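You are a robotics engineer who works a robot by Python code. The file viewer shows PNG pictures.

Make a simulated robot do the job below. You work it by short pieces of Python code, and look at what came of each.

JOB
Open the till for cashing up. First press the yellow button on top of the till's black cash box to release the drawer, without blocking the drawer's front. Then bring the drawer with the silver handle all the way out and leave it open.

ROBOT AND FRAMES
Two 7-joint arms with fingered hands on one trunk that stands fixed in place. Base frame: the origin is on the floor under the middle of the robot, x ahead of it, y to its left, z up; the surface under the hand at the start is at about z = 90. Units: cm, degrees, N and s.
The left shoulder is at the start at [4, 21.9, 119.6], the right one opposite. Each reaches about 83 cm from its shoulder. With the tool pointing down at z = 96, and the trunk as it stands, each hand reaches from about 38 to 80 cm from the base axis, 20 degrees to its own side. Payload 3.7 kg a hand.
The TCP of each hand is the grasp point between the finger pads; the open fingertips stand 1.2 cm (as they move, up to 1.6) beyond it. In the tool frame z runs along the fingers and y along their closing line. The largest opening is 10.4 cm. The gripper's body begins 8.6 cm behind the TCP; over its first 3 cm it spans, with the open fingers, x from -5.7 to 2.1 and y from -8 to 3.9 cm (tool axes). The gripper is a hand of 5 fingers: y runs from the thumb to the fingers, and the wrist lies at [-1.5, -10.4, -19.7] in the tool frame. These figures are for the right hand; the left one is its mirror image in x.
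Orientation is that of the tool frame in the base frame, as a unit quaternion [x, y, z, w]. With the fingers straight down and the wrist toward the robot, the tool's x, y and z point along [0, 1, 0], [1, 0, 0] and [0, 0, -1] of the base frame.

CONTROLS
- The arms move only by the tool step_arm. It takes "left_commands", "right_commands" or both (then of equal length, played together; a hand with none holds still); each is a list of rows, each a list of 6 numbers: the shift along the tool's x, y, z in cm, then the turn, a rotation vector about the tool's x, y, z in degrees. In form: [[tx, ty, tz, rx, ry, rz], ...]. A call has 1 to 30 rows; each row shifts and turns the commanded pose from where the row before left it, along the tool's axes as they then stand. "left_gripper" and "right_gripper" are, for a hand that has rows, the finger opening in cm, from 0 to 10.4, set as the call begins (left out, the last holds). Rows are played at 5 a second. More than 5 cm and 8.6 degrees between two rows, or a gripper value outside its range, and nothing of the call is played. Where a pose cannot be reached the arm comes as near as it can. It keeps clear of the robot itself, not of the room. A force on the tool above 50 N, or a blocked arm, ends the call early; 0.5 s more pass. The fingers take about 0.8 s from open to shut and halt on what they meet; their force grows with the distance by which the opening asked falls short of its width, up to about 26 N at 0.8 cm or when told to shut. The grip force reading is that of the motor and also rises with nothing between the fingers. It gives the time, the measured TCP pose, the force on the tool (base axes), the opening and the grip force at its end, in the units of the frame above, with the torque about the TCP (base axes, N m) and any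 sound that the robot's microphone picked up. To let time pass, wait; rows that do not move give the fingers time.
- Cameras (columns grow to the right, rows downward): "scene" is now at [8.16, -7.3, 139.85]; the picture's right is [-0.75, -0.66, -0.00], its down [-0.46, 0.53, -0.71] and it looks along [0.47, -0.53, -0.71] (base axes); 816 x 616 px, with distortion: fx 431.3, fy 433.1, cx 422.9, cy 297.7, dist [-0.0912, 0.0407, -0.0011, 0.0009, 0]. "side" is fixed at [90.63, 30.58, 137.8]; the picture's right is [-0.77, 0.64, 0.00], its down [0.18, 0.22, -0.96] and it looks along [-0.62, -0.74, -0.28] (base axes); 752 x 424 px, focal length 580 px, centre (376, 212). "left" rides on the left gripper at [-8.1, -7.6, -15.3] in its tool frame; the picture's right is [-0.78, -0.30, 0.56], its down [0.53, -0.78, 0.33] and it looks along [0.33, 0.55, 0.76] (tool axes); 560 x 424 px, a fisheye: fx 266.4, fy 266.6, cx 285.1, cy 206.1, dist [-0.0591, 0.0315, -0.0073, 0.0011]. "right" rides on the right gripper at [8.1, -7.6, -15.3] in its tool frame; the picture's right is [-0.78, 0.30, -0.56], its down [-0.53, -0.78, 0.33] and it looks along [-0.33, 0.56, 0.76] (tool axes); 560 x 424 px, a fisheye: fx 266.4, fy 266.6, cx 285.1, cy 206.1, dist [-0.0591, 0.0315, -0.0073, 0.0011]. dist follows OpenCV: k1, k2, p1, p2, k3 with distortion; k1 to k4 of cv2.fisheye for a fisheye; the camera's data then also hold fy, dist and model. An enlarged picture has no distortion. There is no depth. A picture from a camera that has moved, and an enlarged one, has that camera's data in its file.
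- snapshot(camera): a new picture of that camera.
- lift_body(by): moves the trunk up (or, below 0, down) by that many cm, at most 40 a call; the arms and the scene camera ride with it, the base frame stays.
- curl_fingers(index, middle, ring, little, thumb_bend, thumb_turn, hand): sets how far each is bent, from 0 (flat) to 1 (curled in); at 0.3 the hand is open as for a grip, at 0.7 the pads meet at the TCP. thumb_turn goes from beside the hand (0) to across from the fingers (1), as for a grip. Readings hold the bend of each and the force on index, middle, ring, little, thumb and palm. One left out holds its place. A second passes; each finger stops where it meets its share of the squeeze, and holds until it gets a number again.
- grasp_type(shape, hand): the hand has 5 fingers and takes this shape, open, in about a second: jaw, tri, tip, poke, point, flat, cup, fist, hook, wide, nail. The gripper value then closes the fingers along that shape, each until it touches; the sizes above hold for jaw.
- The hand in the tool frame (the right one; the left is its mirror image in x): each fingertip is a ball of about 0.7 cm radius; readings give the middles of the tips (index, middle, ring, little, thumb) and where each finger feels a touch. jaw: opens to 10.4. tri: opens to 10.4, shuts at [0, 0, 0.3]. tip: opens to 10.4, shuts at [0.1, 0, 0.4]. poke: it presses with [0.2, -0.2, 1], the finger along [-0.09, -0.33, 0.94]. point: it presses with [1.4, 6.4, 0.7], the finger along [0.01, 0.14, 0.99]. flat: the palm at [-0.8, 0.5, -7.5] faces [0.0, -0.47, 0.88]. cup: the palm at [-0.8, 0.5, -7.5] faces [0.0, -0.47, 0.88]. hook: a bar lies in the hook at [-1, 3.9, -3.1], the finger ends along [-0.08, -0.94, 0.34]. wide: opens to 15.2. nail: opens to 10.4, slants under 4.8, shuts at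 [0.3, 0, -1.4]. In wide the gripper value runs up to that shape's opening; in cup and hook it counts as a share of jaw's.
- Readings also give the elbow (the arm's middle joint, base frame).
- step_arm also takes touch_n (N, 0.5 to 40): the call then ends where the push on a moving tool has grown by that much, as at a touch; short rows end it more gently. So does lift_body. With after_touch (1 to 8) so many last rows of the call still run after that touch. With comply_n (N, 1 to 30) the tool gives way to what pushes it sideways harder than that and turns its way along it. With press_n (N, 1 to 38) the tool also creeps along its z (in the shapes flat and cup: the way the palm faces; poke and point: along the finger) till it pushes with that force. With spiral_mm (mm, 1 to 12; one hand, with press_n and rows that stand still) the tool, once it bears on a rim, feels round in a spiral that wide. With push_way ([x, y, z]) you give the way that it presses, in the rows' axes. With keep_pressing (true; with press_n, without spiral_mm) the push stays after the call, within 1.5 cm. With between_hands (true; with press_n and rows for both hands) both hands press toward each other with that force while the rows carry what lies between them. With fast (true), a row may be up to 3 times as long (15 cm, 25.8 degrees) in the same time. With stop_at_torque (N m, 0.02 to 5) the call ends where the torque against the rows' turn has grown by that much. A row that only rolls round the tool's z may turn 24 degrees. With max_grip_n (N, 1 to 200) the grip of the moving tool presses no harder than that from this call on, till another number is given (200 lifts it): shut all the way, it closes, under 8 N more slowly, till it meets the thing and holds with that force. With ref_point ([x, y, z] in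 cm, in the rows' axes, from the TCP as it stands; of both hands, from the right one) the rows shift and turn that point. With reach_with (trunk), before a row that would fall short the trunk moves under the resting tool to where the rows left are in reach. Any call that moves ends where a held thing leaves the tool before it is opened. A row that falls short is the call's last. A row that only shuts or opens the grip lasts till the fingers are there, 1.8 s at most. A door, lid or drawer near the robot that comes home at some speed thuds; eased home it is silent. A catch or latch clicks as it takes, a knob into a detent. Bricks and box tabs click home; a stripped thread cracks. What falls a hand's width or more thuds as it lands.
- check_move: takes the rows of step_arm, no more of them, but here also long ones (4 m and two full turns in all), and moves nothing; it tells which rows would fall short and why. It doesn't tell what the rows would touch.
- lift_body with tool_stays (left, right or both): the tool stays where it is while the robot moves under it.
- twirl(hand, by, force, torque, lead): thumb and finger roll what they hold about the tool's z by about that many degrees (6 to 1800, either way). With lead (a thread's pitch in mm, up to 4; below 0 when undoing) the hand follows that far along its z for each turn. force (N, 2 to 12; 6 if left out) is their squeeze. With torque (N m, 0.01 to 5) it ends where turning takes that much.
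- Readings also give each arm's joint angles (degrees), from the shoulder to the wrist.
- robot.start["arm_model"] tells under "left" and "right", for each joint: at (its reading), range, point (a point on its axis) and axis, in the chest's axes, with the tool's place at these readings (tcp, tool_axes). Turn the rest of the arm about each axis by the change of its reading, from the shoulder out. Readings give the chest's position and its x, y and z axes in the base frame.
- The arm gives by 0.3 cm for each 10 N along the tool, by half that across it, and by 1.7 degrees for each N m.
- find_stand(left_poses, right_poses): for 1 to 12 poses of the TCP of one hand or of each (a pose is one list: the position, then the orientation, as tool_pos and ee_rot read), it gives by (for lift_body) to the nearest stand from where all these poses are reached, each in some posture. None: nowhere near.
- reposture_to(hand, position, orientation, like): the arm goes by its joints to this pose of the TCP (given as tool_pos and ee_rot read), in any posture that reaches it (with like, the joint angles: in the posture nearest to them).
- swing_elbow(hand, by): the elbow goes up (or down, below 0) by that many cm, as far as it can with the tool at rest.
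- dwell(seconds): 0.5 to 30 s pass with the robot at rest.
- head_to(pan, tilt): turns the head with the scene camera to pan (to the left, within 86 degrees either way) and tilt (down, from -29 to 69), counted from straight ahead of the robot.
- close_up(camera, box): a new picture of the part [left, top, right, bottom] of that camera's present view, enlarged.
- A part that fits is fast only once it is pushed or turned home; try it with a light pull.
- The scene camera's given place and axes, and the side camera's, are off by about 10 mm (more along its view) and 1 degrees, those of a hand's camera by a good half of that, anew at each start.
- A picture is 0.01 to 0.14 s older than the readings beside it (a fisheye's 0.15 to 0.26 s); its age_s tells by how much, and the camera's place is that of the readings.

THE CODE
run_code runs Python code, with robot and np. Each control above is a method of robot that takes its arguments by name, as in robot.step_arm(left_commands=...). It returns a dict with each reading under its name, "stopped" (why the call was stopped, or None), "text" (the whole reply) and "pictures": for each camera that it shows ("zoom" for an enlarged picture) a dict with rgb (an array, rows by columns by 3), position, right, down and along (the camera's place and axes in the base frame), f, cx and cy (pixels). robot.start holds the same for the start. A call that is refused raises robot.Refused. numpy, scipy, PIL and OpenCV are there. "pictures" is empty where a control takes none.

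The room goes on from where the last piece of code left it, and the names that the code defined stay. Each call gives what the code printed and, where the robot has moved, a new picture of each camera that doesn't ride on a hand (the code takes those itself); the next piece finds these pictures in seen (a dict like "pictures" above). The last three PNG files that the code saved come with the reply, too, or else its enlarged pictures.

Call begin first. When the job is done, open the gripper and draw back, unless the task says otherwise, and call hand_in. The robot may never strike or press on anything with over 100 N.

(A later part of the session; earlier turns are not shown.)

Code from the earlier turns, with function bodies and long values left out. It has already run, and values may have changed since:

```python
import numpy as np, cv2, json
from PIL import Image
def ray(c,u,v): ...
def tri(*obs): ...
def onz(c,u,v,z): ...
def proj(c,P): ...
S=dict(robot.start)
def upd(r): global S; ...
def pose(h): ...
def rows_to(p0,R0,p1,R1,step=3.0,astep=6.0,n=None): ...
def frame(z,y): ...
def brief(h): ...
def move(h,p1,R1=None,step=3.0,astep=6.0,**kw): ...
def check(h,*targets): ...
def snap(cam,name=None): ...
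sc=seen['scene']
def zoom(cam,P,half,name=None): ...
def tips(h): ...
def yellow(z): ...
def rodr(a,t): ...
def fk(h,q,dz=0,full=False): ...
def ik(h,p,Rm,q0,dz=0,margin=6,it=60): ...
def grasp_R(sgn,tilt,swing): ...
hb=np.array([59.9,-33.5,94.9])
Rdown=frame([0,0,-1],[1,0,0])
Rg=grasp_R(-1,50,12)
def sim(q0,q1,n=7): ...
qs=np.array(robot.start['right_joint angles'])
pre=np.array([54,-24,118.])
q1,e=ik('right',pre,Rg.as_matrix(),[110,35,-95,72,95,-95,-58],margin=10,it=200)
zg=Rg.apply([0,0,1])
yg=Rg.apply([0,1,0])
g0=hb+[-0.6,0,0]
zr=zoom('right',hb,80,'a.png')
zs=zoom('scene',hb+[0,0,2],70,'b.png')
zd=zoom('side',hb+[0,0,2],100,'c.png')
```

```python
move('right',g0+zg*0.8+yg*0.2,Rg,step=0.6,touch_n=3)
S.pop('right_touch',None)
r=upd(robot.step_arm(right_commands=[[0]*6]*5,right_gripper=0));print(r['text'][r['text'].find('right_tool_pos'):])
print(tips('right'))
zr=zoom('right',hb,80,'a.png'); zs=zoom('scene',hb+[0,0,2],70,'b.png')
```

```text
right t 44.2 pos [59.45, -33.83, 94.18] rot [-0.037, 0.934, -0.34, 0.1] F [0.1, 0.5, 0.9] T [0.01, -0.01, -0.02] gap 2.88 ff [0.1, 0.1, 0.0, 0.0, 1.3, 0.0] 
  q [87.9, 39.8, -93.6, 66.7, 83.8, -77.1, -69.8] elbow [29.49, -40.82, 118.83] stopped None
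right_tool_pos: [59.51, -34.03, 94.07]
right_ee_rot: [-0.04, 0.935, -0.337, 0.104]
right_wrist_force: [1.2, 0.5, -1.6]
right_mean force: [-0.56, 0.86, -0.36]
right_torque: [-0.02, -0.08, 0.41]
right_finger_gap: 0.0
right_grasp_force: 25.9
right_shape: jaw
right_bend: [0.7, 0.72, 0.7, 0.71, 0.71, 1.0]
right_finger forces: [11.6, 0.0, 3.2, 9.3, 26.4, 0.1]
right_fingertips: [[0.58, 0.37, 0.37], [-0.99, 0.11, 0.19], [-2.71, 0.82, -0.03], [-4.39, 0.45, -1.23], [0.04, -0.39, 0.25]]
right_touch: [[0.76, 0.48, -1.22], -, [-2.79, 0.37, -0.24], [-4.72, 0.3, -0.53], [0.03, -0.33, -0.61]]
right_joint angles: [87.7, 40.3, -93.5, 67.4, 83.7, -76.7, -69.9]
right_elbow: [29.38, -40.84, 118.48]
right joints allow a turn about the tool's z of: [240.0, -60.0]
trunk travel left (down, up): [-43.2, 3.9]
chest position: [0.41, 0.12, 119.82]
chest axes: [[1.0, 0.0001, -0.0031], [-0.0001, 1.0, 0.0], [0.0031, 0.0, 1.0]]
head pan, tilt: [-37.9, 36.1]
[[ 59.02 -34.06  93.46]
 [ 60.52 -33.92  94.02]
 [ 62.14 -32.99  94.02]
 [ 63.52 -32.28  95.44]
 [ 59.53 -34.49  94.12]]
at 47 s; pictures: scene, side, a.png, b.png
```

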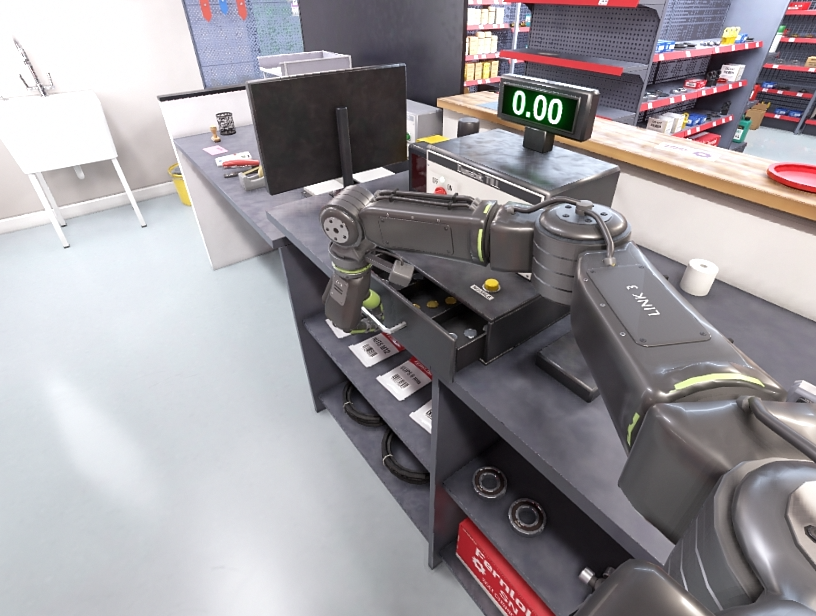

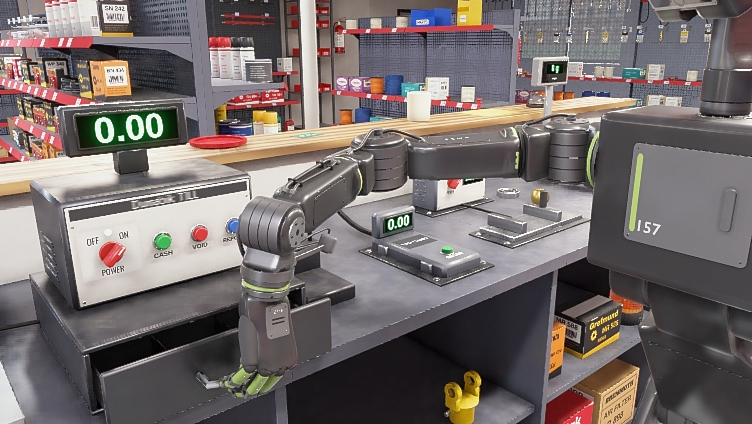

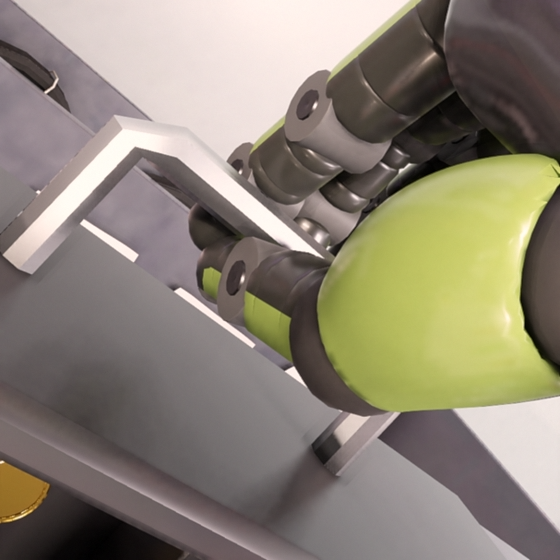

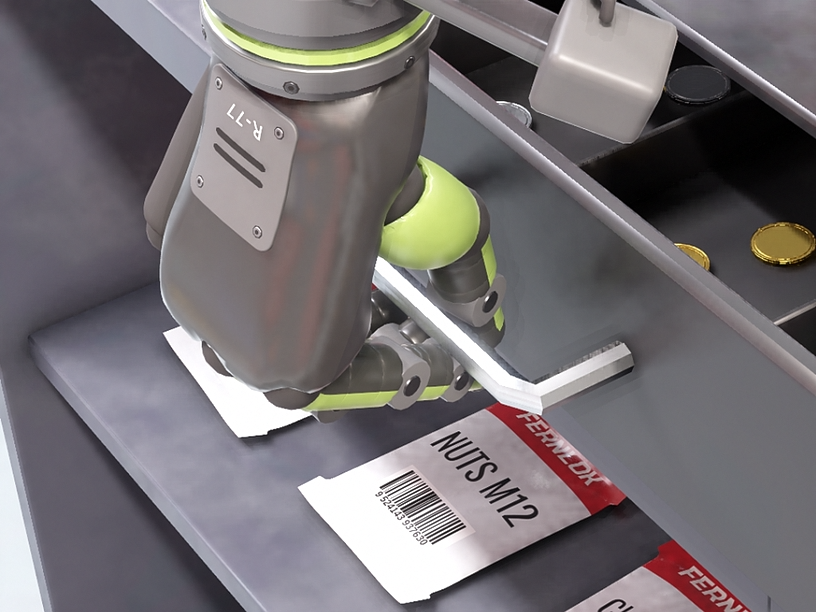

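```python
def pull(d,step=0.5,**kw):
    p,R=pose('right');n=int(round(abs(d)/step))
    v=R.inv().apply([0,np.sign(d)*step,0])
    r=upd(robot.step_arm(right_commands=[[float(x) for x in v]+[0,0,0]]*n,**kw));brief('right')
    if 'heard' in r['text']: print(r['text'][r['text'].find('heard'):])
    return r
for i in range(2):
    r=pull(3,touch_n=10)
    if r['stopped']:break
zs=zoom('scene',hb+[0,0,2],130,'b.png')
```

```text
right t 49.0 pos [59.45, -31.18, 94.05] rot [-0.036, 0.935, -0.337, 0.1] F [2.6, -2.1, -1.7] T [-0.04, 0.02, 0.12] gap 0.0 ff [11.9, 0.0, 2.8, 3.6, 24.7, 0.0] 
  q [88.0, 37.7, -94.5, 68.4, 83.5, -76.6, -65.8] elbow [30.14, -39.43, 119.08] stopped None
right t 50.6 pos [59.43, -28.12, 93.95] rot [-0.037, 0.935, -0.339, 0.101] F [0.6, -1.1, -0.7] T [0.01, 0.05, 0.15] gap 0.0 ff [11.6, 0.0, 2.7, 3.8, 24.9, 0.0] 
  q [87.7, 34.6, -94.1, 68.8, 82.7, -77.4, -62.3] elbow [31.48, -38.16, 118.91] stopped None
at 51 s; pictures: scene, side, b.png
```

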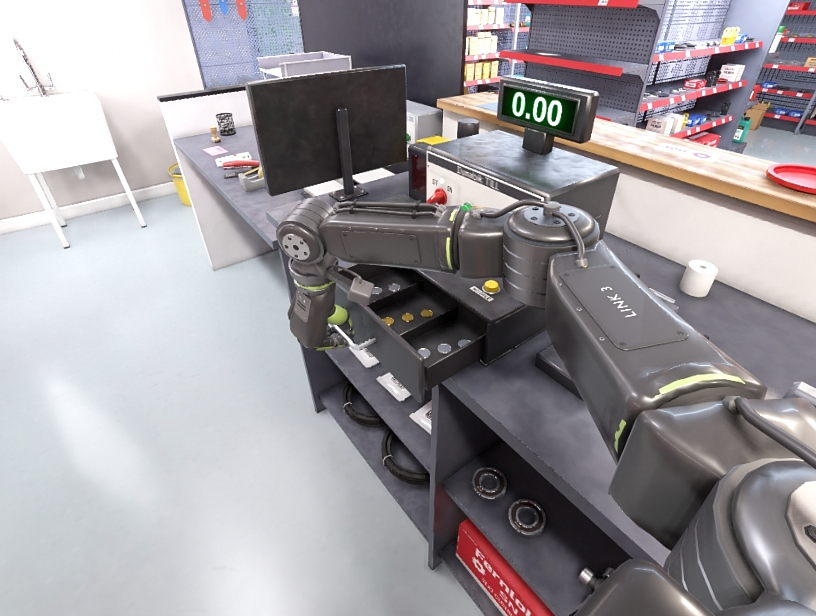

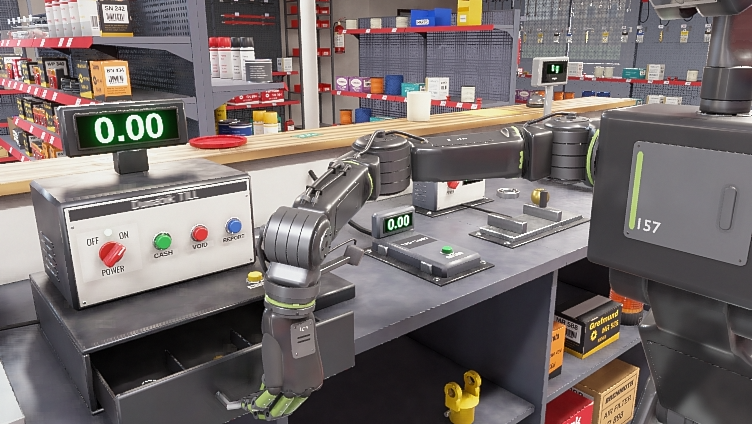

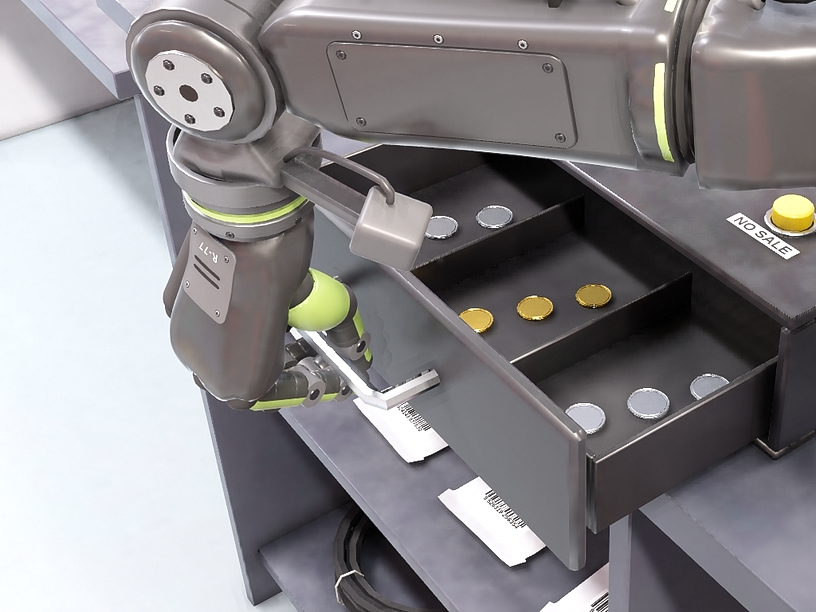

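```python
for i in range(5):
    r=pull(3.2,step=0.4,touch_n=8)
    if r['stopped'] or S['right_wrist_force'][1]<-7:break
upd(robot.dwell(seconds=0.5));print(S.get('right_mean force'));brief('right')
p,R=pose('right')
zs=zoom('scene',p+[0,-10,2],150,'b.png'); c=snap('right','a.png')
```

```text
right t 52.7 pos [59.59, -24.79, 94.05] rot [-0.038, 0.935, -0.337, 0.1] F [-3.7, -1.9, -0.8] T [0.0, 0.03, 0.17] gap 0.0 ff [11.0, 0.0, 3.2, 3.8, 24.8, 0.0] 
  q [87.5, 30.9, -93.6, 68.3, 82.1, -78.1, -59.1] elbow [32.07, -36.46, 119.03] stopped None
right t 54.7 pos [59.61, -23.12, 94.0] rot [-0.04, 0.935, -0.338, 0.1] F [-2.9, -3.8, -0.1] T [-0.03, -0.03, 0.23] gap 0.0 ff [14.9, 0.1, 2.6, 5.3, 26.9, 0.1] 
  q [87.2, 28.8, -93.2, 68.0, 81.4, -78.7, -57.6] elbow [32.77, -35.53, 118.64] stopped stopped in row 7 (right hand): the force on the tool changed by as much as was asked; the commanded pose now lies on the row's line, as far along as the tool got
[-3.39, -3.24, -0.69]
right t 55.2 pos [59.62, -23.12, 94.0] rot [-0.04, 0.935, -0.339, 0.099] F [-3.0, -2.7, -2.4] T [-0.04, -0.07, 0.26] gap 0.0 ff [15.3, 0.0, 2.7, 5.9, 27.1, 0.1] 
  q [87.2, 28.8, -93.2, 68.0, 81.4, -78.8, -57.7] elbow [32.77, -35.53, 118.64] stopped None
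at 55 s; pictures: scene, side, b.png, a.png
```

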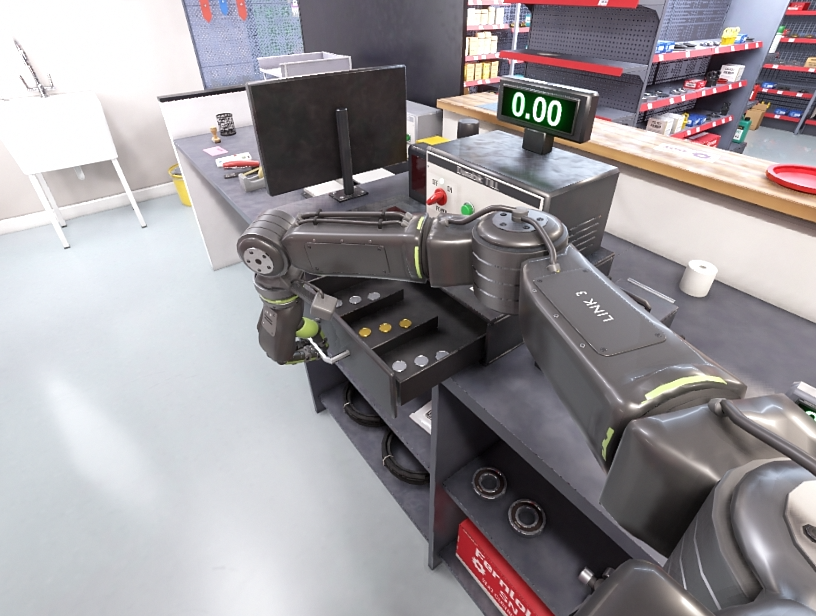

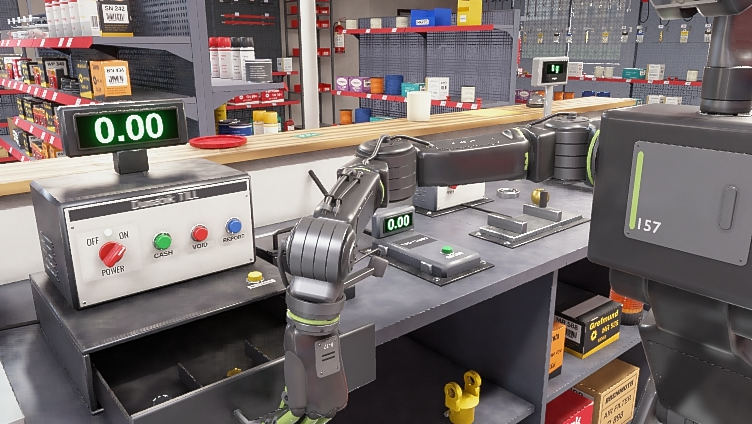

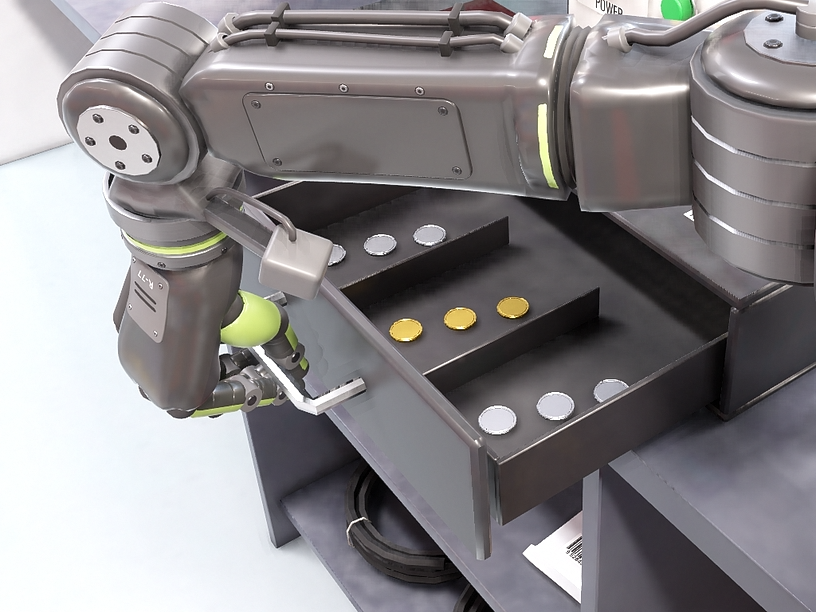

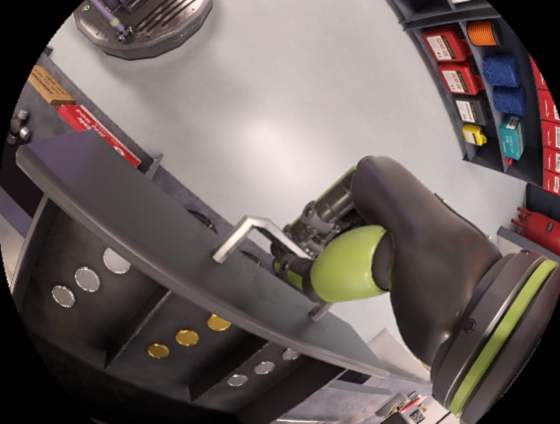

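```python
print('box rear corner',onz(sc,612,250,100.4),'front',onz(sc,486,320,100.4))
box=[340,320,500,440]
za=robot.close_up(camera='scene',box=box)['pictures']['zoom']
for i in range(5):
    r=pull(0.3,step=0.15,touch_n=12)
    upd(robot.dwell(seconds=0.5));print('   mean',S.get('right_mean force'),S['right_tool_pos'],S['right_fingertips'][4])
    if S['right_mean force'][1]<-16:break
zb=robot.close_up(camera='scene',box=box)['pictures']['zoom']
Image.fromarray(np.hstack([za['rgb'],zb['rgb']])).save('b.png')
```

```text
box rear corner [ 43.82 -78.85 100.4 ] front [ 43.76 -44.73 100.4 ]
right t 55.9 pos [59.62, -23.1, 94.0] rot [-0.037, 0.935, -0.339, 0.101] F [-2.7, -5.9, -0.7] T [-0.01, 0.0, 0.24] gap 0.0 ff [13.2, 0.1, 2.7, 5.6, 28.0, 0.0] 
  q [87.2, 28.8, -93.2, 68.2, 81.2, -78.7, -57.1] elbow [32.57, -35.61, 118.56] stopped None
   mean [-3.09, -6.01, -1.67] [59.62, -23.1, 94.0] [0.04, -0.47, 0.21]
right t 57.3 pos [59.6, -23.09, 94.01] rot [-0.036, 0.935, -0.339, 0.1] F [-1.5, -10.2, 0.2] T [0.04, 0.08, 0.2] gap 0.0 ff [7.3, 0.1, 2.4, 4.4, 28.5, 0.1] 
  q [87.1, 28.6, -93.1, 68.0, 81.2, -78.8, -56.9] elbow [32.6, -35.41, 118.56] stopped None
   mean [-2.8, -10.5, 0.14] [59.61, -23.09, 94.01] [-0.05, -0.54, 0.23]
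right t 58.5 pos [59.55, -23.05, 93.92] rot [-0.034, 0.935, -0.339, 0.099] F [-4.1, -14.1, 0.3] T [0.07, 0.04, 0.2] gap 0.0 ff [7.5, 0.0, 2.3, 4.0, 30.0, 0.0] 
  q [87.1, 28.3, -93.0, 67.7, 81.1, -79.0, -56.8] elbow [32.88, -35.43, 118.54] stopped None
   mean [-3.54, -14.68, 0.03] [59.51, -22.94, 93.96] [0.03, -0.68, 0.24]
right t 59.9 pos [59.52, -22.77, 93.93] rot [-0.034, 0.934, -0.34, 0.1] F [-4.0, -17.7, -0.5] T [0.17, -0.18, 0.22] gap 0.0 ff [13.2, 3.2, 1.9, 4.6, 32.7, 0.0] 
  q [87.0, 28.1, -93.0, 67.8, 80.8, -78.9, -56.4] elbow [32.89, -35.18, 118.69] stopped None
   mean [-3.53, -17.44, -0.21] [59.54, -22.75, 93.93] [0.13, -0.76, 0.24]
at 60 s; pictures: scene, side, b.png
```

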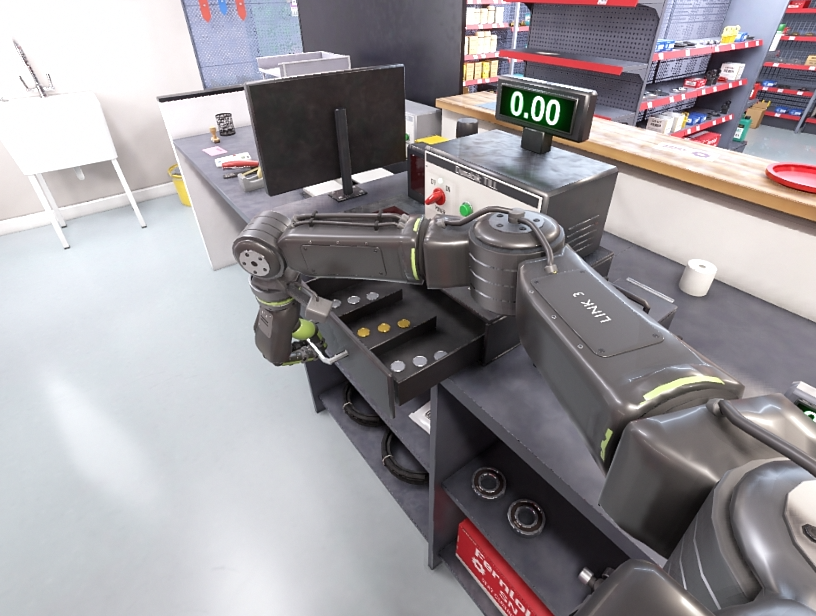

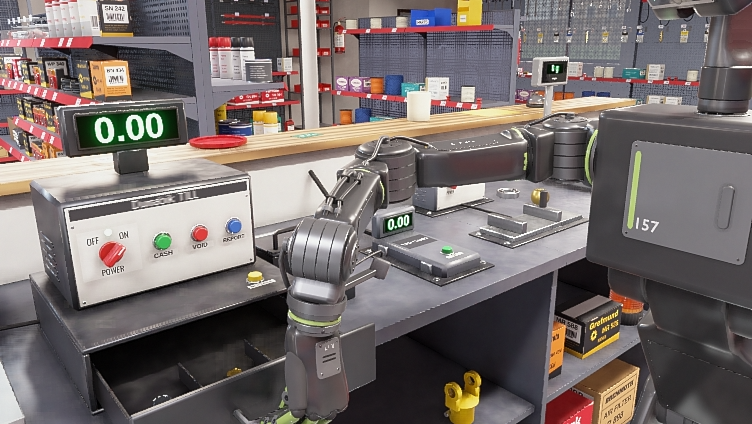

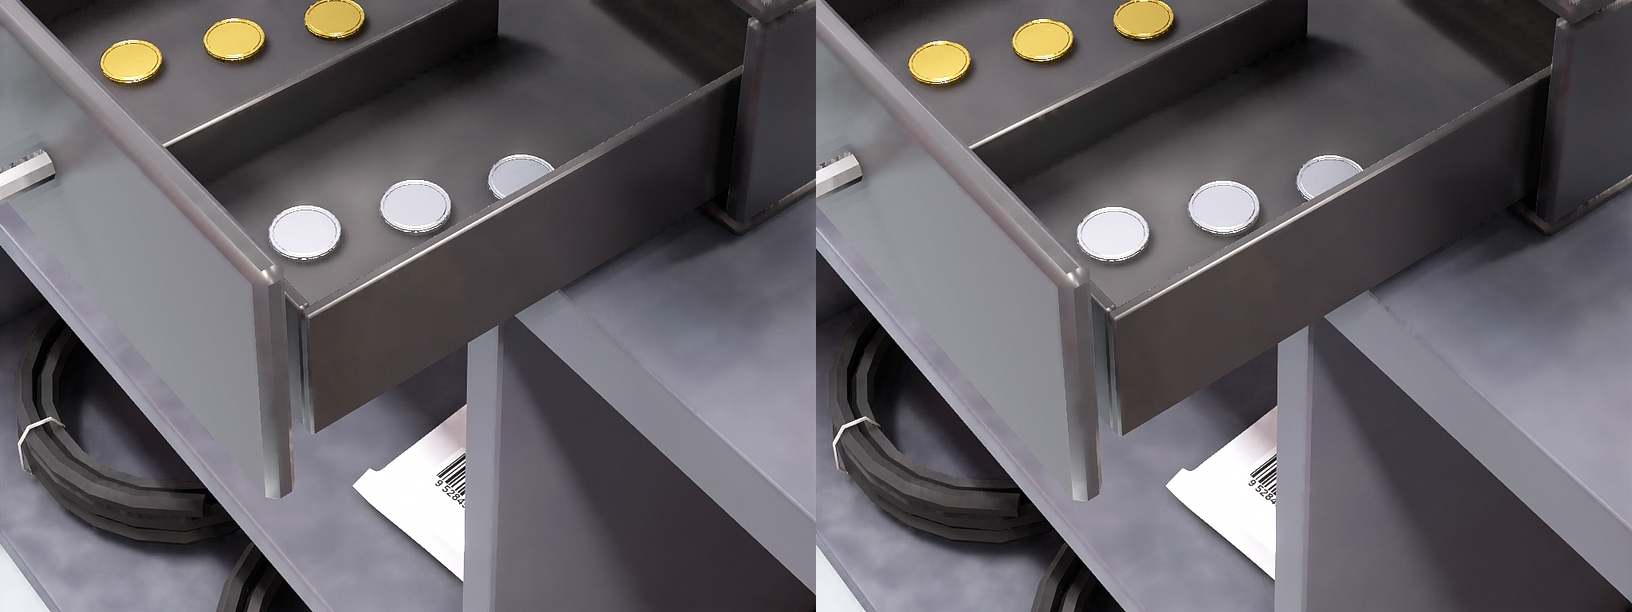

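```python
for i in range(4):
    r=pull(-0.3,step=0.15)
    upd(robot.dwell(seconds=0.5));print('   mean',S.get('right_mean force'),S['right_tool_pos'])
    if S['right_mean force'][1]>-7:break
def gam(z,g=0.45): return (255*(z['rgb']/255.)**g).astype(np.uint8)
z=robot.close_up(camera='side',box=[70,280,330,424])['pictures']['zoom'];Image.fromarray(gam(z)).save('a.png')
z=robot.close_up(camera='right',box=[0,220,300,424])['pictures']['zoom'];Image.fromarray(gam(z)).save('b.png')
z=robot.close_up(camera='scene',box=[370,260,520,380])['pictures']['zoom'];Image.fromarray(gam(z)).save('c.png')
```

```text
right t 61.0 pos [59.54, -22.76, 93.93] rot [-0.033, 0.935, -0.339, 0.102] F [-2.5, -15.2, 0.2] T [0.13, -0.12, 0.18] gap 0.0 ff [12.5, 3.2, 2.0, 4.2, 31.0, 0.0] 
  q [87.0, 28.5, -93.0, 68.2, 80.7, -78.7, -56.4] elbow [32.96, -35.47, 118.2] stopped None
   mean [-1.99, -14.2, -0.01] [59.53, -22.77, 93.93]
right t 62.4 pos [59.53, -22.81, 93.96] rot [-0.036, 0.935, -0.338, 0.102] F [-1.6, -8.9, -0.2] T [0.0, -0.13, 0.24] gap 0.0 ff [14.1, 3.5, 2.4, 5.9, 29.9, 0.0] 
  q [87.0, 28.9, -92.9, 68.6, 80.8, -78.6, -56.6] elbow [32.78, -35.2, 118.69] stopped None
   mean [-2.08, -8.95, 0.14] [59.53, -22.81, 93.96]
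right t 63.4 pos [59.54, -23.01, 93.96] rot [-0.037, 0.935, -0.337, 0.103] F [-2.9, -5.5, -1.6] T [0.01, -0.15, 0.34] gap 0.0 ff [14.5, 3.5, 3.2, 7.5, 28.7, 0.1] 
  q [86.9, 29.0, -92.8, 68.6, 80.8, -78.6, -56.9] elbow [32.78, -35.2, 118.69] stopped None
   mean [-2.39, -5.89, -1.58] [59.53, -23.01, 93.97]
at 64 s; pictures: scene, side, a.png, b.png, c.png
```

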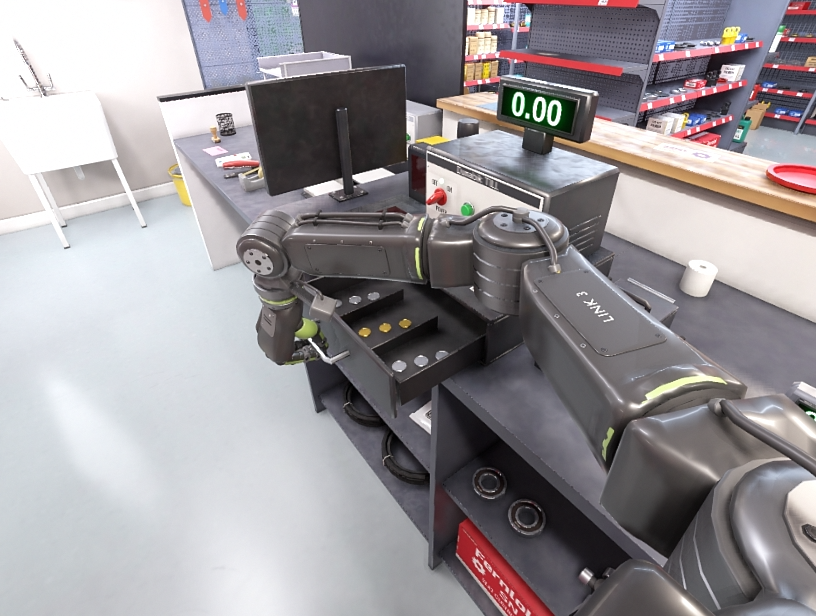

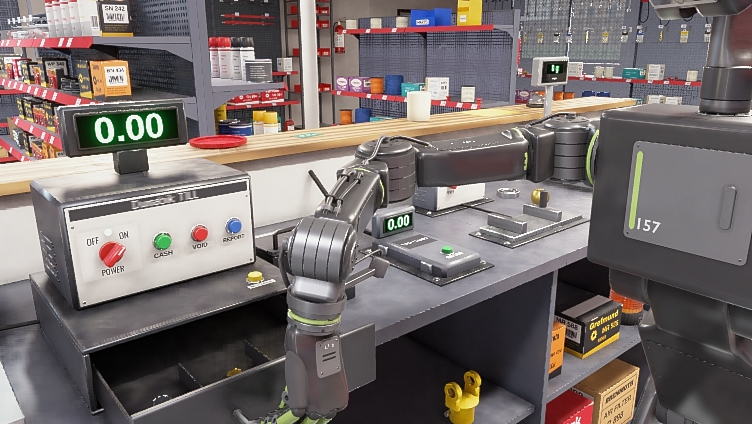

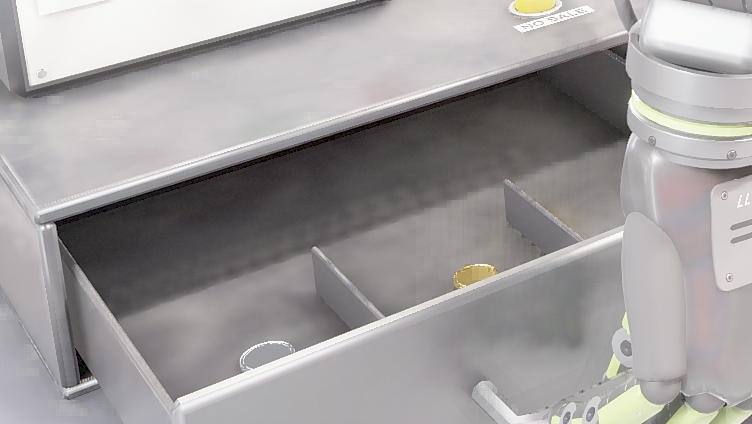

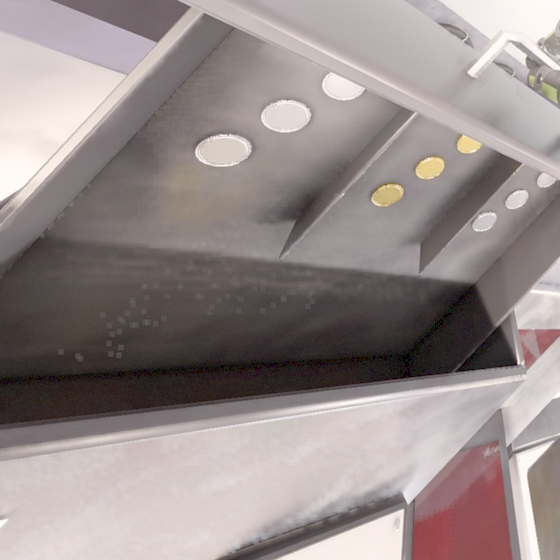

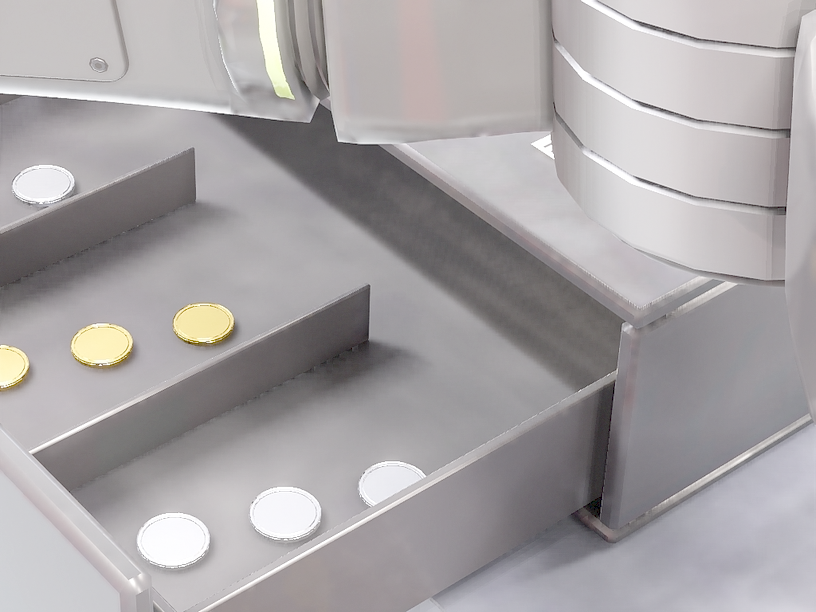

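```python
zq=robot.close_up(camera='right',box=[0,220,300,424])['pictures']['zoom']
print('coin',tri((zq,387,194),(z,203,323)))
for zz in (91.0,91.6):
    print(zz,onz(zq,412,355,zz),onz(zq,100,376,zz),onz(zq,281,258,zz))
Image.fromarray(gam(zq,0.4)).save('b.png')
```

```text
coin (array([ 59.6 , -40.54,  91.07]), [0.76, 0.76])
91.0 [ 76.38 -59.29  91.  ] [ 52.04 -59.29  91.  ] [ 55.92 -47.42  91.  ]
91.6 [ 75.44 -57.99  91.6 ] [ 51.91 -57.99  91.6 ] [ 55.66 -46.51  91.6 ]
at 64 s; pictures: b.png
```

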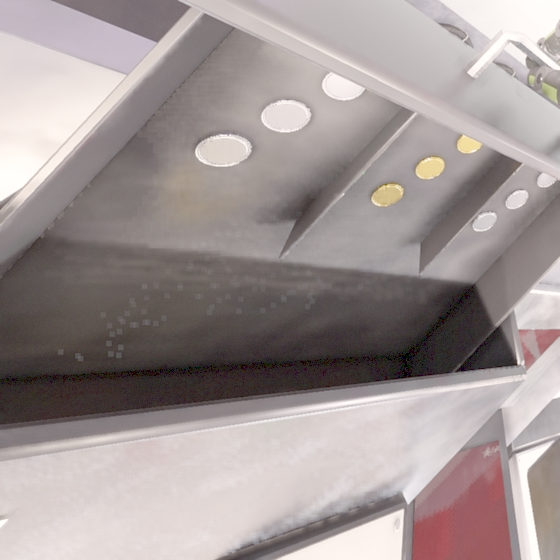

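```python
def sidez():
    a=robot.close_up(camera='side',box=[70,340,200,424])['pictures']['zoom']
    b=robot.close_up(camera='side',box=[330,300,420,370])['pictures']['zoom']
    return a,b
def shift(a,b,roi):
    x0,y0,x1,y1=roi
    A=cv2.cvtColor(a['rgb'],cv2.COLOR_RGB2GRAY).astype(np.float32);B=cv2.cvtColor(b['rgb'],cv2.COLOR_RGB2GRAY).astype(np.float32)
    m=cv2.matchTemplate(B,A[y0:y1,x0:x1],cv2.TM_CCOEFF_NORMED);_,s,_,l=cv2.minMaxLoc(m);return l[0]-x0,l[1]-y0,round(s,2)
a0,b0=sidez()
print(a0['rgb'].shape,b0['rgb'].shape,a0['f'],b0['f'])
for i in range(10):
    r=pull(0.3,step=0.15,touch_n=12)
    upd(robot.dwell(seconds=0.5));print('   mean',S.get('right_mean force'),S['right_tool_pos'],S['right_fingertips'][4])
    if S['right_mean force'][1]<-25 or S['right_tool_pos'][1]>-21.7:break
a1,b1=sidez()
Image.fromarray(np.vstack([np.hstack([gam(a0,.7),gam(b0,.7)]),np.hstack([gam(a1,.7),gam(b1,.7)])])).save('a.png')
```

```text
(424, 752, 3) (424, 752, 3) 2927.7 3513.2
right t 64.6 pos [59.53, -23.0, 93.96] rot [-0.036, 0.935, -0.338, 0.103] F [-1.1, -8.1, 1.1] T [0.02, -0.15, 0.28] gap 0.0 ff [13.5, 3.5, 3.2, 6.6, 29.6, 0.0] 
  q [86.9, 28.8, -92.8, 68.5, 80.7, -78.7, -56.7] elbow [32.78, -35.2, 118.69] stopped None
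   mean [-1.78, -8.79, -0.53] [59.53, -23.0, 93.96] [0.09, -0.71, 0.33]
right t 65.9 pos [59.52, -22.99, 93.96] rot [-0.035, 0.935, -0.338, 0.102] F [-1.4, -11.2, -0.8] T [0.09, -0.14, 0.31] gap 0.0 ff [12.0, 3.4, 3.1, 5.8, 31.1, 0.0] 
  q [86.9, 28.6, -92.7, 68.3, 80.6, -78.8, -56.5] elbow [32.32, -35.65, 118.5] stopped None
   mean [-1.68, -12.81, 0.0] [59.52, -22.98, 93.96] [0.09, -0.71, 0.33]
right t 67.1 pos [59.54, -22.96, 93.95] rot [-0.035, 0.934, -0.34, 0.101] F [-3.8, -17.9, 0.7] T [0.14, -0.1, 0.26] gap 0.0 ff [10.1, 3.3, 2.9, 5.0, 33.6, 0.0] 
  q [86.8, 28.2, -92.7, 67.8, 80.5, -78.9, -56.5] elbow [32.77, -35.28, 118.49] stopped None
   mean [-3.61, -17.92, -0.2] [59.59, -22.92, 93.92] [0.09, -0.71, 0.33]
right t 68.2 pos [59.61, -22.89, 93.92] rot [-0.032, 0.935, -0.34, 0.099] F [-5.7, -21.4, -0.5] T [0.19, -0.11, 0.21] gap 0.0 ff [9.1, 3.2, 2.7, 3.6, 34.7, 0.0] 
  q [86.8, 27.8, -92.6, 67.3, 80.6, -79.2, -56.5] elbow [32.7, -35.03, 118.13] stopped None
   mean [-5.53, -21.85, 0.31] [59.61, -22.89, 93.92] [0.09, -0.71, 0.33]
right t 69.5 pos [59.58, -22.93, 93.85] rot [-0.031, 0.935, -0.34, 0.099] F [-4.0, -24.5, -0.1] T [0.26, -0.01, 0.12] gap 0.0 ff [8.2, 3.4, 2.5, 2.0, 35.8, 0.0] 
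  q [86.8, 27.7, -92.6, 67.3, 80.5, -79.3, -56.1] elbow [33.01, -35.13, 118.33] stopped None
   mean [-3.82, -24.81, -0.37] [59.58, -22.93, 93.85] [0.07, -0.71, 0.3]
right t 70.7 pos [59.57, -22.84, 93.81] rot [-0.028, 0.935, -0.341, 0.097] F [-3.2, -28.0, 0.9] T [0.26, -0.03, 0.07] gap 0.0 ff [6.9, 3.1, 2.1, 0.3, 37.0, 0.0] 
  q [86.8, 27.4, -92.6, 67.1, 80.4, -79.4, -55.7] elbow [33.18, -34.87, 118.59] stopped None
   mean [-3.59, -27.71, -0.16] [59.56, -22.83, 93.81] [0.07, -0.9, 0.28]
at 71 s; pictures: scene, side, a.png
```

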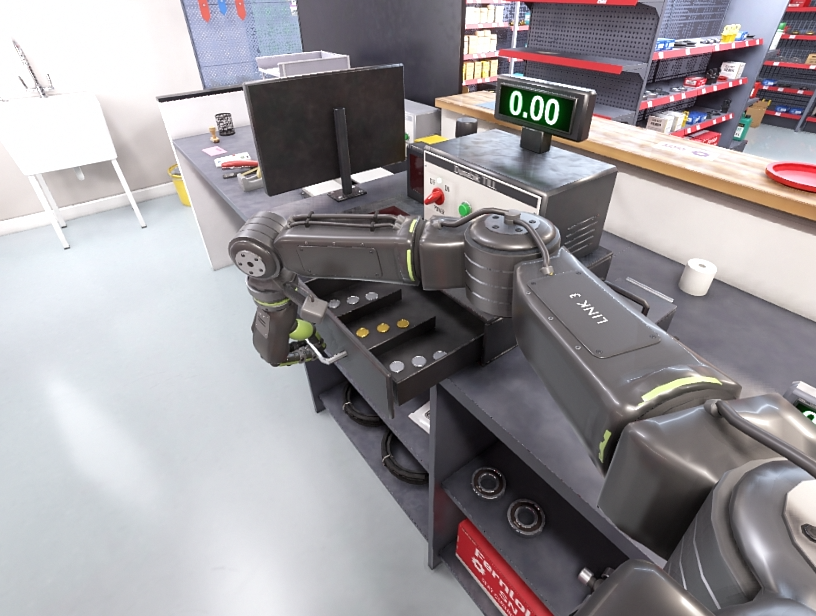

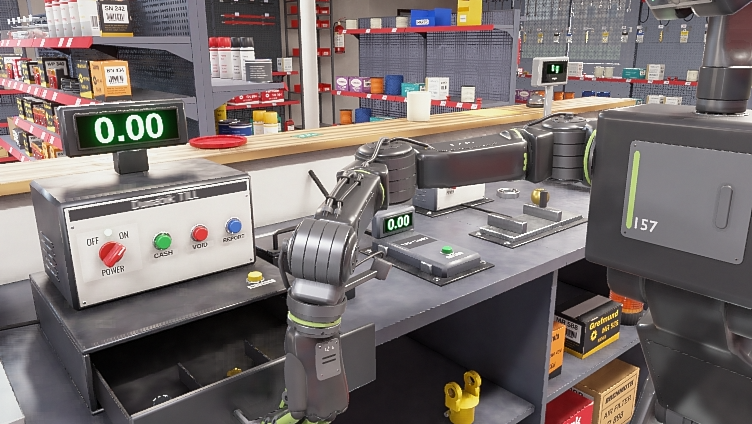

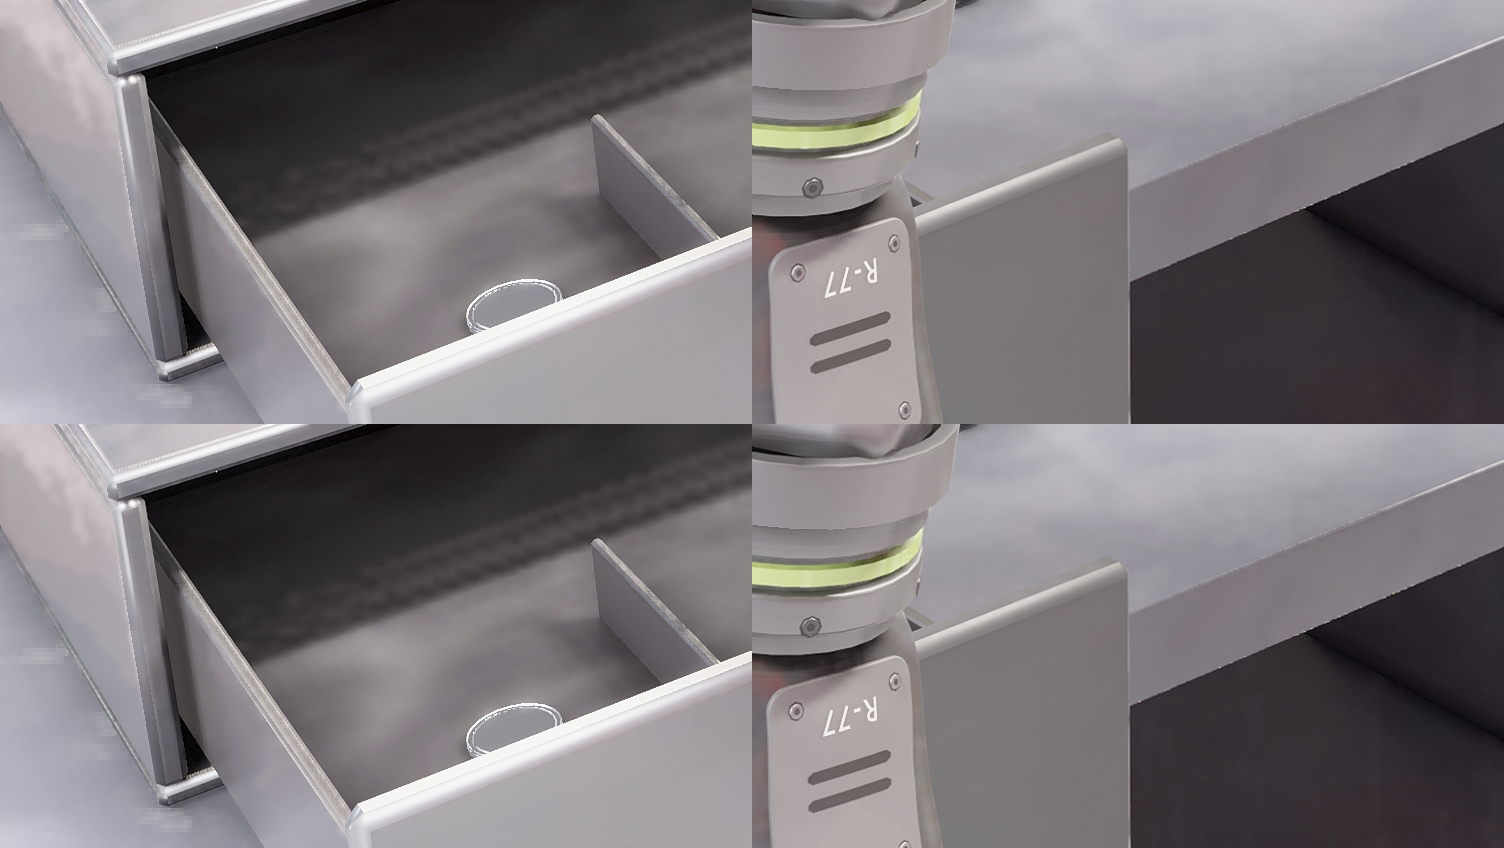

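```python
for i in range(12):
    f=S['right_mean force'][1]
    if f>-5.5:break
    p,R=pose('right');d=0.3 if f<-10 else 0.15
    upd(robot.step_arm(right_commands=[[float(x) for x in R.inv().apply([0,-d,0])]+[0,0,0]]))
    upd(robot.dwell(seconds=0.5));print('   mean',S.get('right_mean force'),S['right_tool_pos'])
upd(robot.step_arm(right_commands=[[0]*6]*6,right_gripper=2.1));brief('right');print(tips('right'))
p,R=pose('right')
zr=zoom('right',p,80,'a.png'); zs=zoom('scene',p+[0,0,2],70,'b.png')
```

```text
mean [-2.42, -24.63, 0.32] [59.56, -22.85, 93.81]
   mean [-2.27, -22.26, 0.17] [59.55, -22.86, 93.81]
   mean [-3.97, -16.02, 0.04] [59.57, -22.89, 93.82]
   mean [-2.11, -12.46, 0.02] [59.45, -22.81, 93.93]
   mean [-1.24, -9.35, -0.36] [59.45, -22.83, 93.95]
   mean [-1.55, -7.81, -0.83] [59.45, -22.85, 93.95]
   mean [-0.54, -5.14, -0.75] [59.58, -22.98, 94.0]
right t 81.9 pos [59.45, -23.08, 93.9] rot [-0.035, 0.936, -0.337, 0.1] F [-0.3, 0.3, 0.1] T [0.02, 0.01, 0.0] gap 2.18 ff [0.0, 0.0, 0.1, 0.0, 0.0, 0.0] 
  q [86.3, 28.8, -92.1, 67.8, 80.6, -78.9, -57.2] elbow [32.78, -35.48, 118.38] stopped None
[[ 58.93 -22.1   92.5 ]
 [ 60.7  -21.82  92.62]
 [ 62.2  -21.42  93.24]
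 [ 63.28 -20.33  94.24]
 [ 59.5  -24.69  94.84]]
at 82 s; pictures: scene, side, a.png, b.png
```

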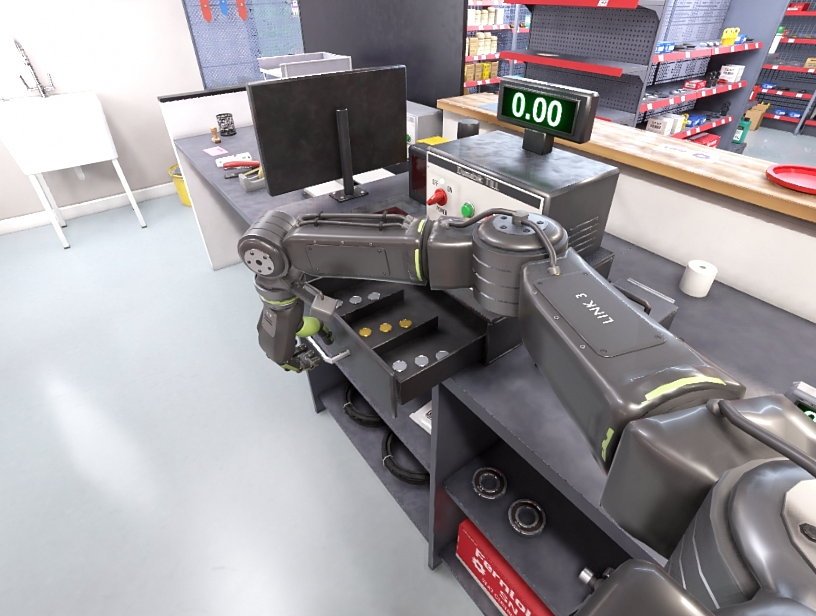

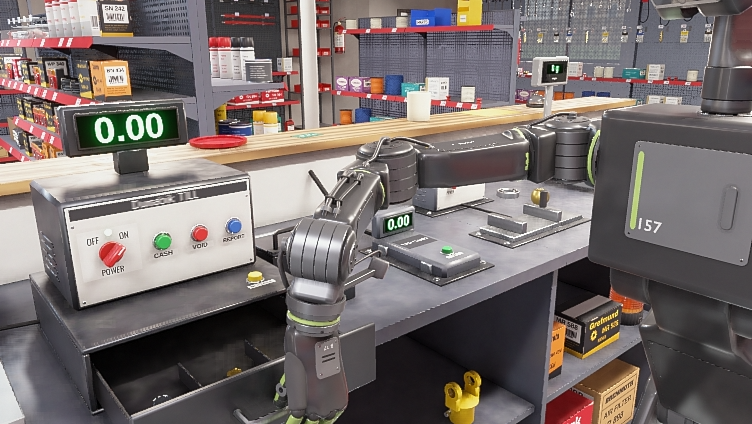

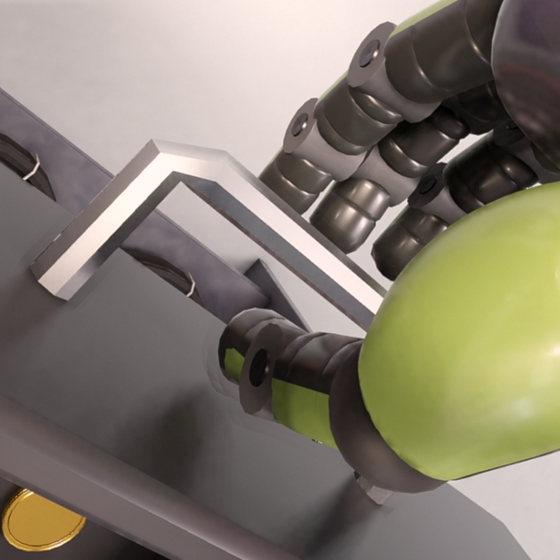

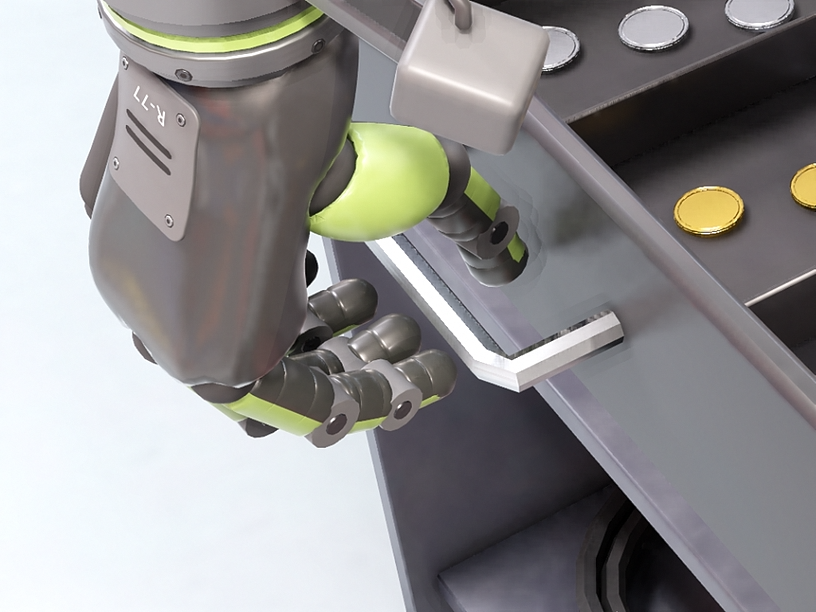

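```python
p,R=pose('right')
r=move('right',p-zg*4,Rg,step=0.6,touch_n=3)
if not r['stopped']:
    move('right',p-zg*12+[0,1,0],Rg,step=2)
    move('right',[53,-8,112],Rg,step=2.5)
    upd(robot.step_arm(right_commands=[[0]*6]*5,right_gripper=10.4))
    upd(robot.dwell(seconds=3));brief('right')
a2,b2=sidez()
print(shift(a1,a2,(320,350,420,420)),shift(b1,b2,(330,115,400,180)))
Image.fromarray(np.vstack([np.hstack([gam(a1,.7),gam(b1,.7)]),np.hstack([gam(a2,.7),gam(b2,.7)])])).save('a.png')
c=snap('right','b.png')
```

```text
right t 84.0 pos [58.84, -20.06, 97.14] rot [-0.036, 0.934, -0.341, 0.097] F [-0.3, -0.4, -0.2] T [-0.01, 0.0, -0.01] gap 2.18 ff [0.0, 0.1, 0.1, 0.0, 0.0, 0.0] 
  q [89.2, 26.3, -90.8, 69.7, 81.3, -83.5, -53.4] elbow [33.15, -34.18, 119.82] stopped None
right t 85.6 pos [56.93, -14.68, 102.91] rot [-0.036, 0.934, -0.342, 0.097] F [-0.3, 0.2, 0.0] T [0.02, -0.02, 0.03] gap 2.18 ff [0.0, 0.0, 0.1, 0.0, 0.1, 0.0] 
  q [94.5, 21.1, -89.2, 72.0, 84.3, -89.5, -46.6] elbow [33.75, -31.59, 122.63] stopped None
right t 87.5 pos [53.06, -7.94, 111.85] rot [-0.034, 0.934, -0.34, 0.1] F [-0.4, -0.7, -0.3] T [0.01, 0.01, 0.0] gap 2.18 ff [0.0, 0.1, 0.0, 0.1, 0.0, 0.0] 
  q [103.1, 13.6, -83.5, 72.8, 89.5, -99.8, -38.4] elbow [34.14, -27.33, 126.95] stopped None
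right t 92.6 pos [53.06, -7.97, 111.85] rot [-0.034, 0.934, -0.34, 0.1] F [-0.8, 0.1, 0.8] T [-0.04, 0.02, -0.01] gap 10.27 ff [0.1, 0.0, 0.1, 0.0, 0.0, 0.0] 
  q [103.1, 13.7, -83.5, 72.9, 89.5, -99.8, -38.5] elbow [34.14, -27.33, 126.95] stopped None
(0, 0, 1.0) (0, 0, 0.96)
at 93 s; pictures: scene, side, a.png, b.png
```

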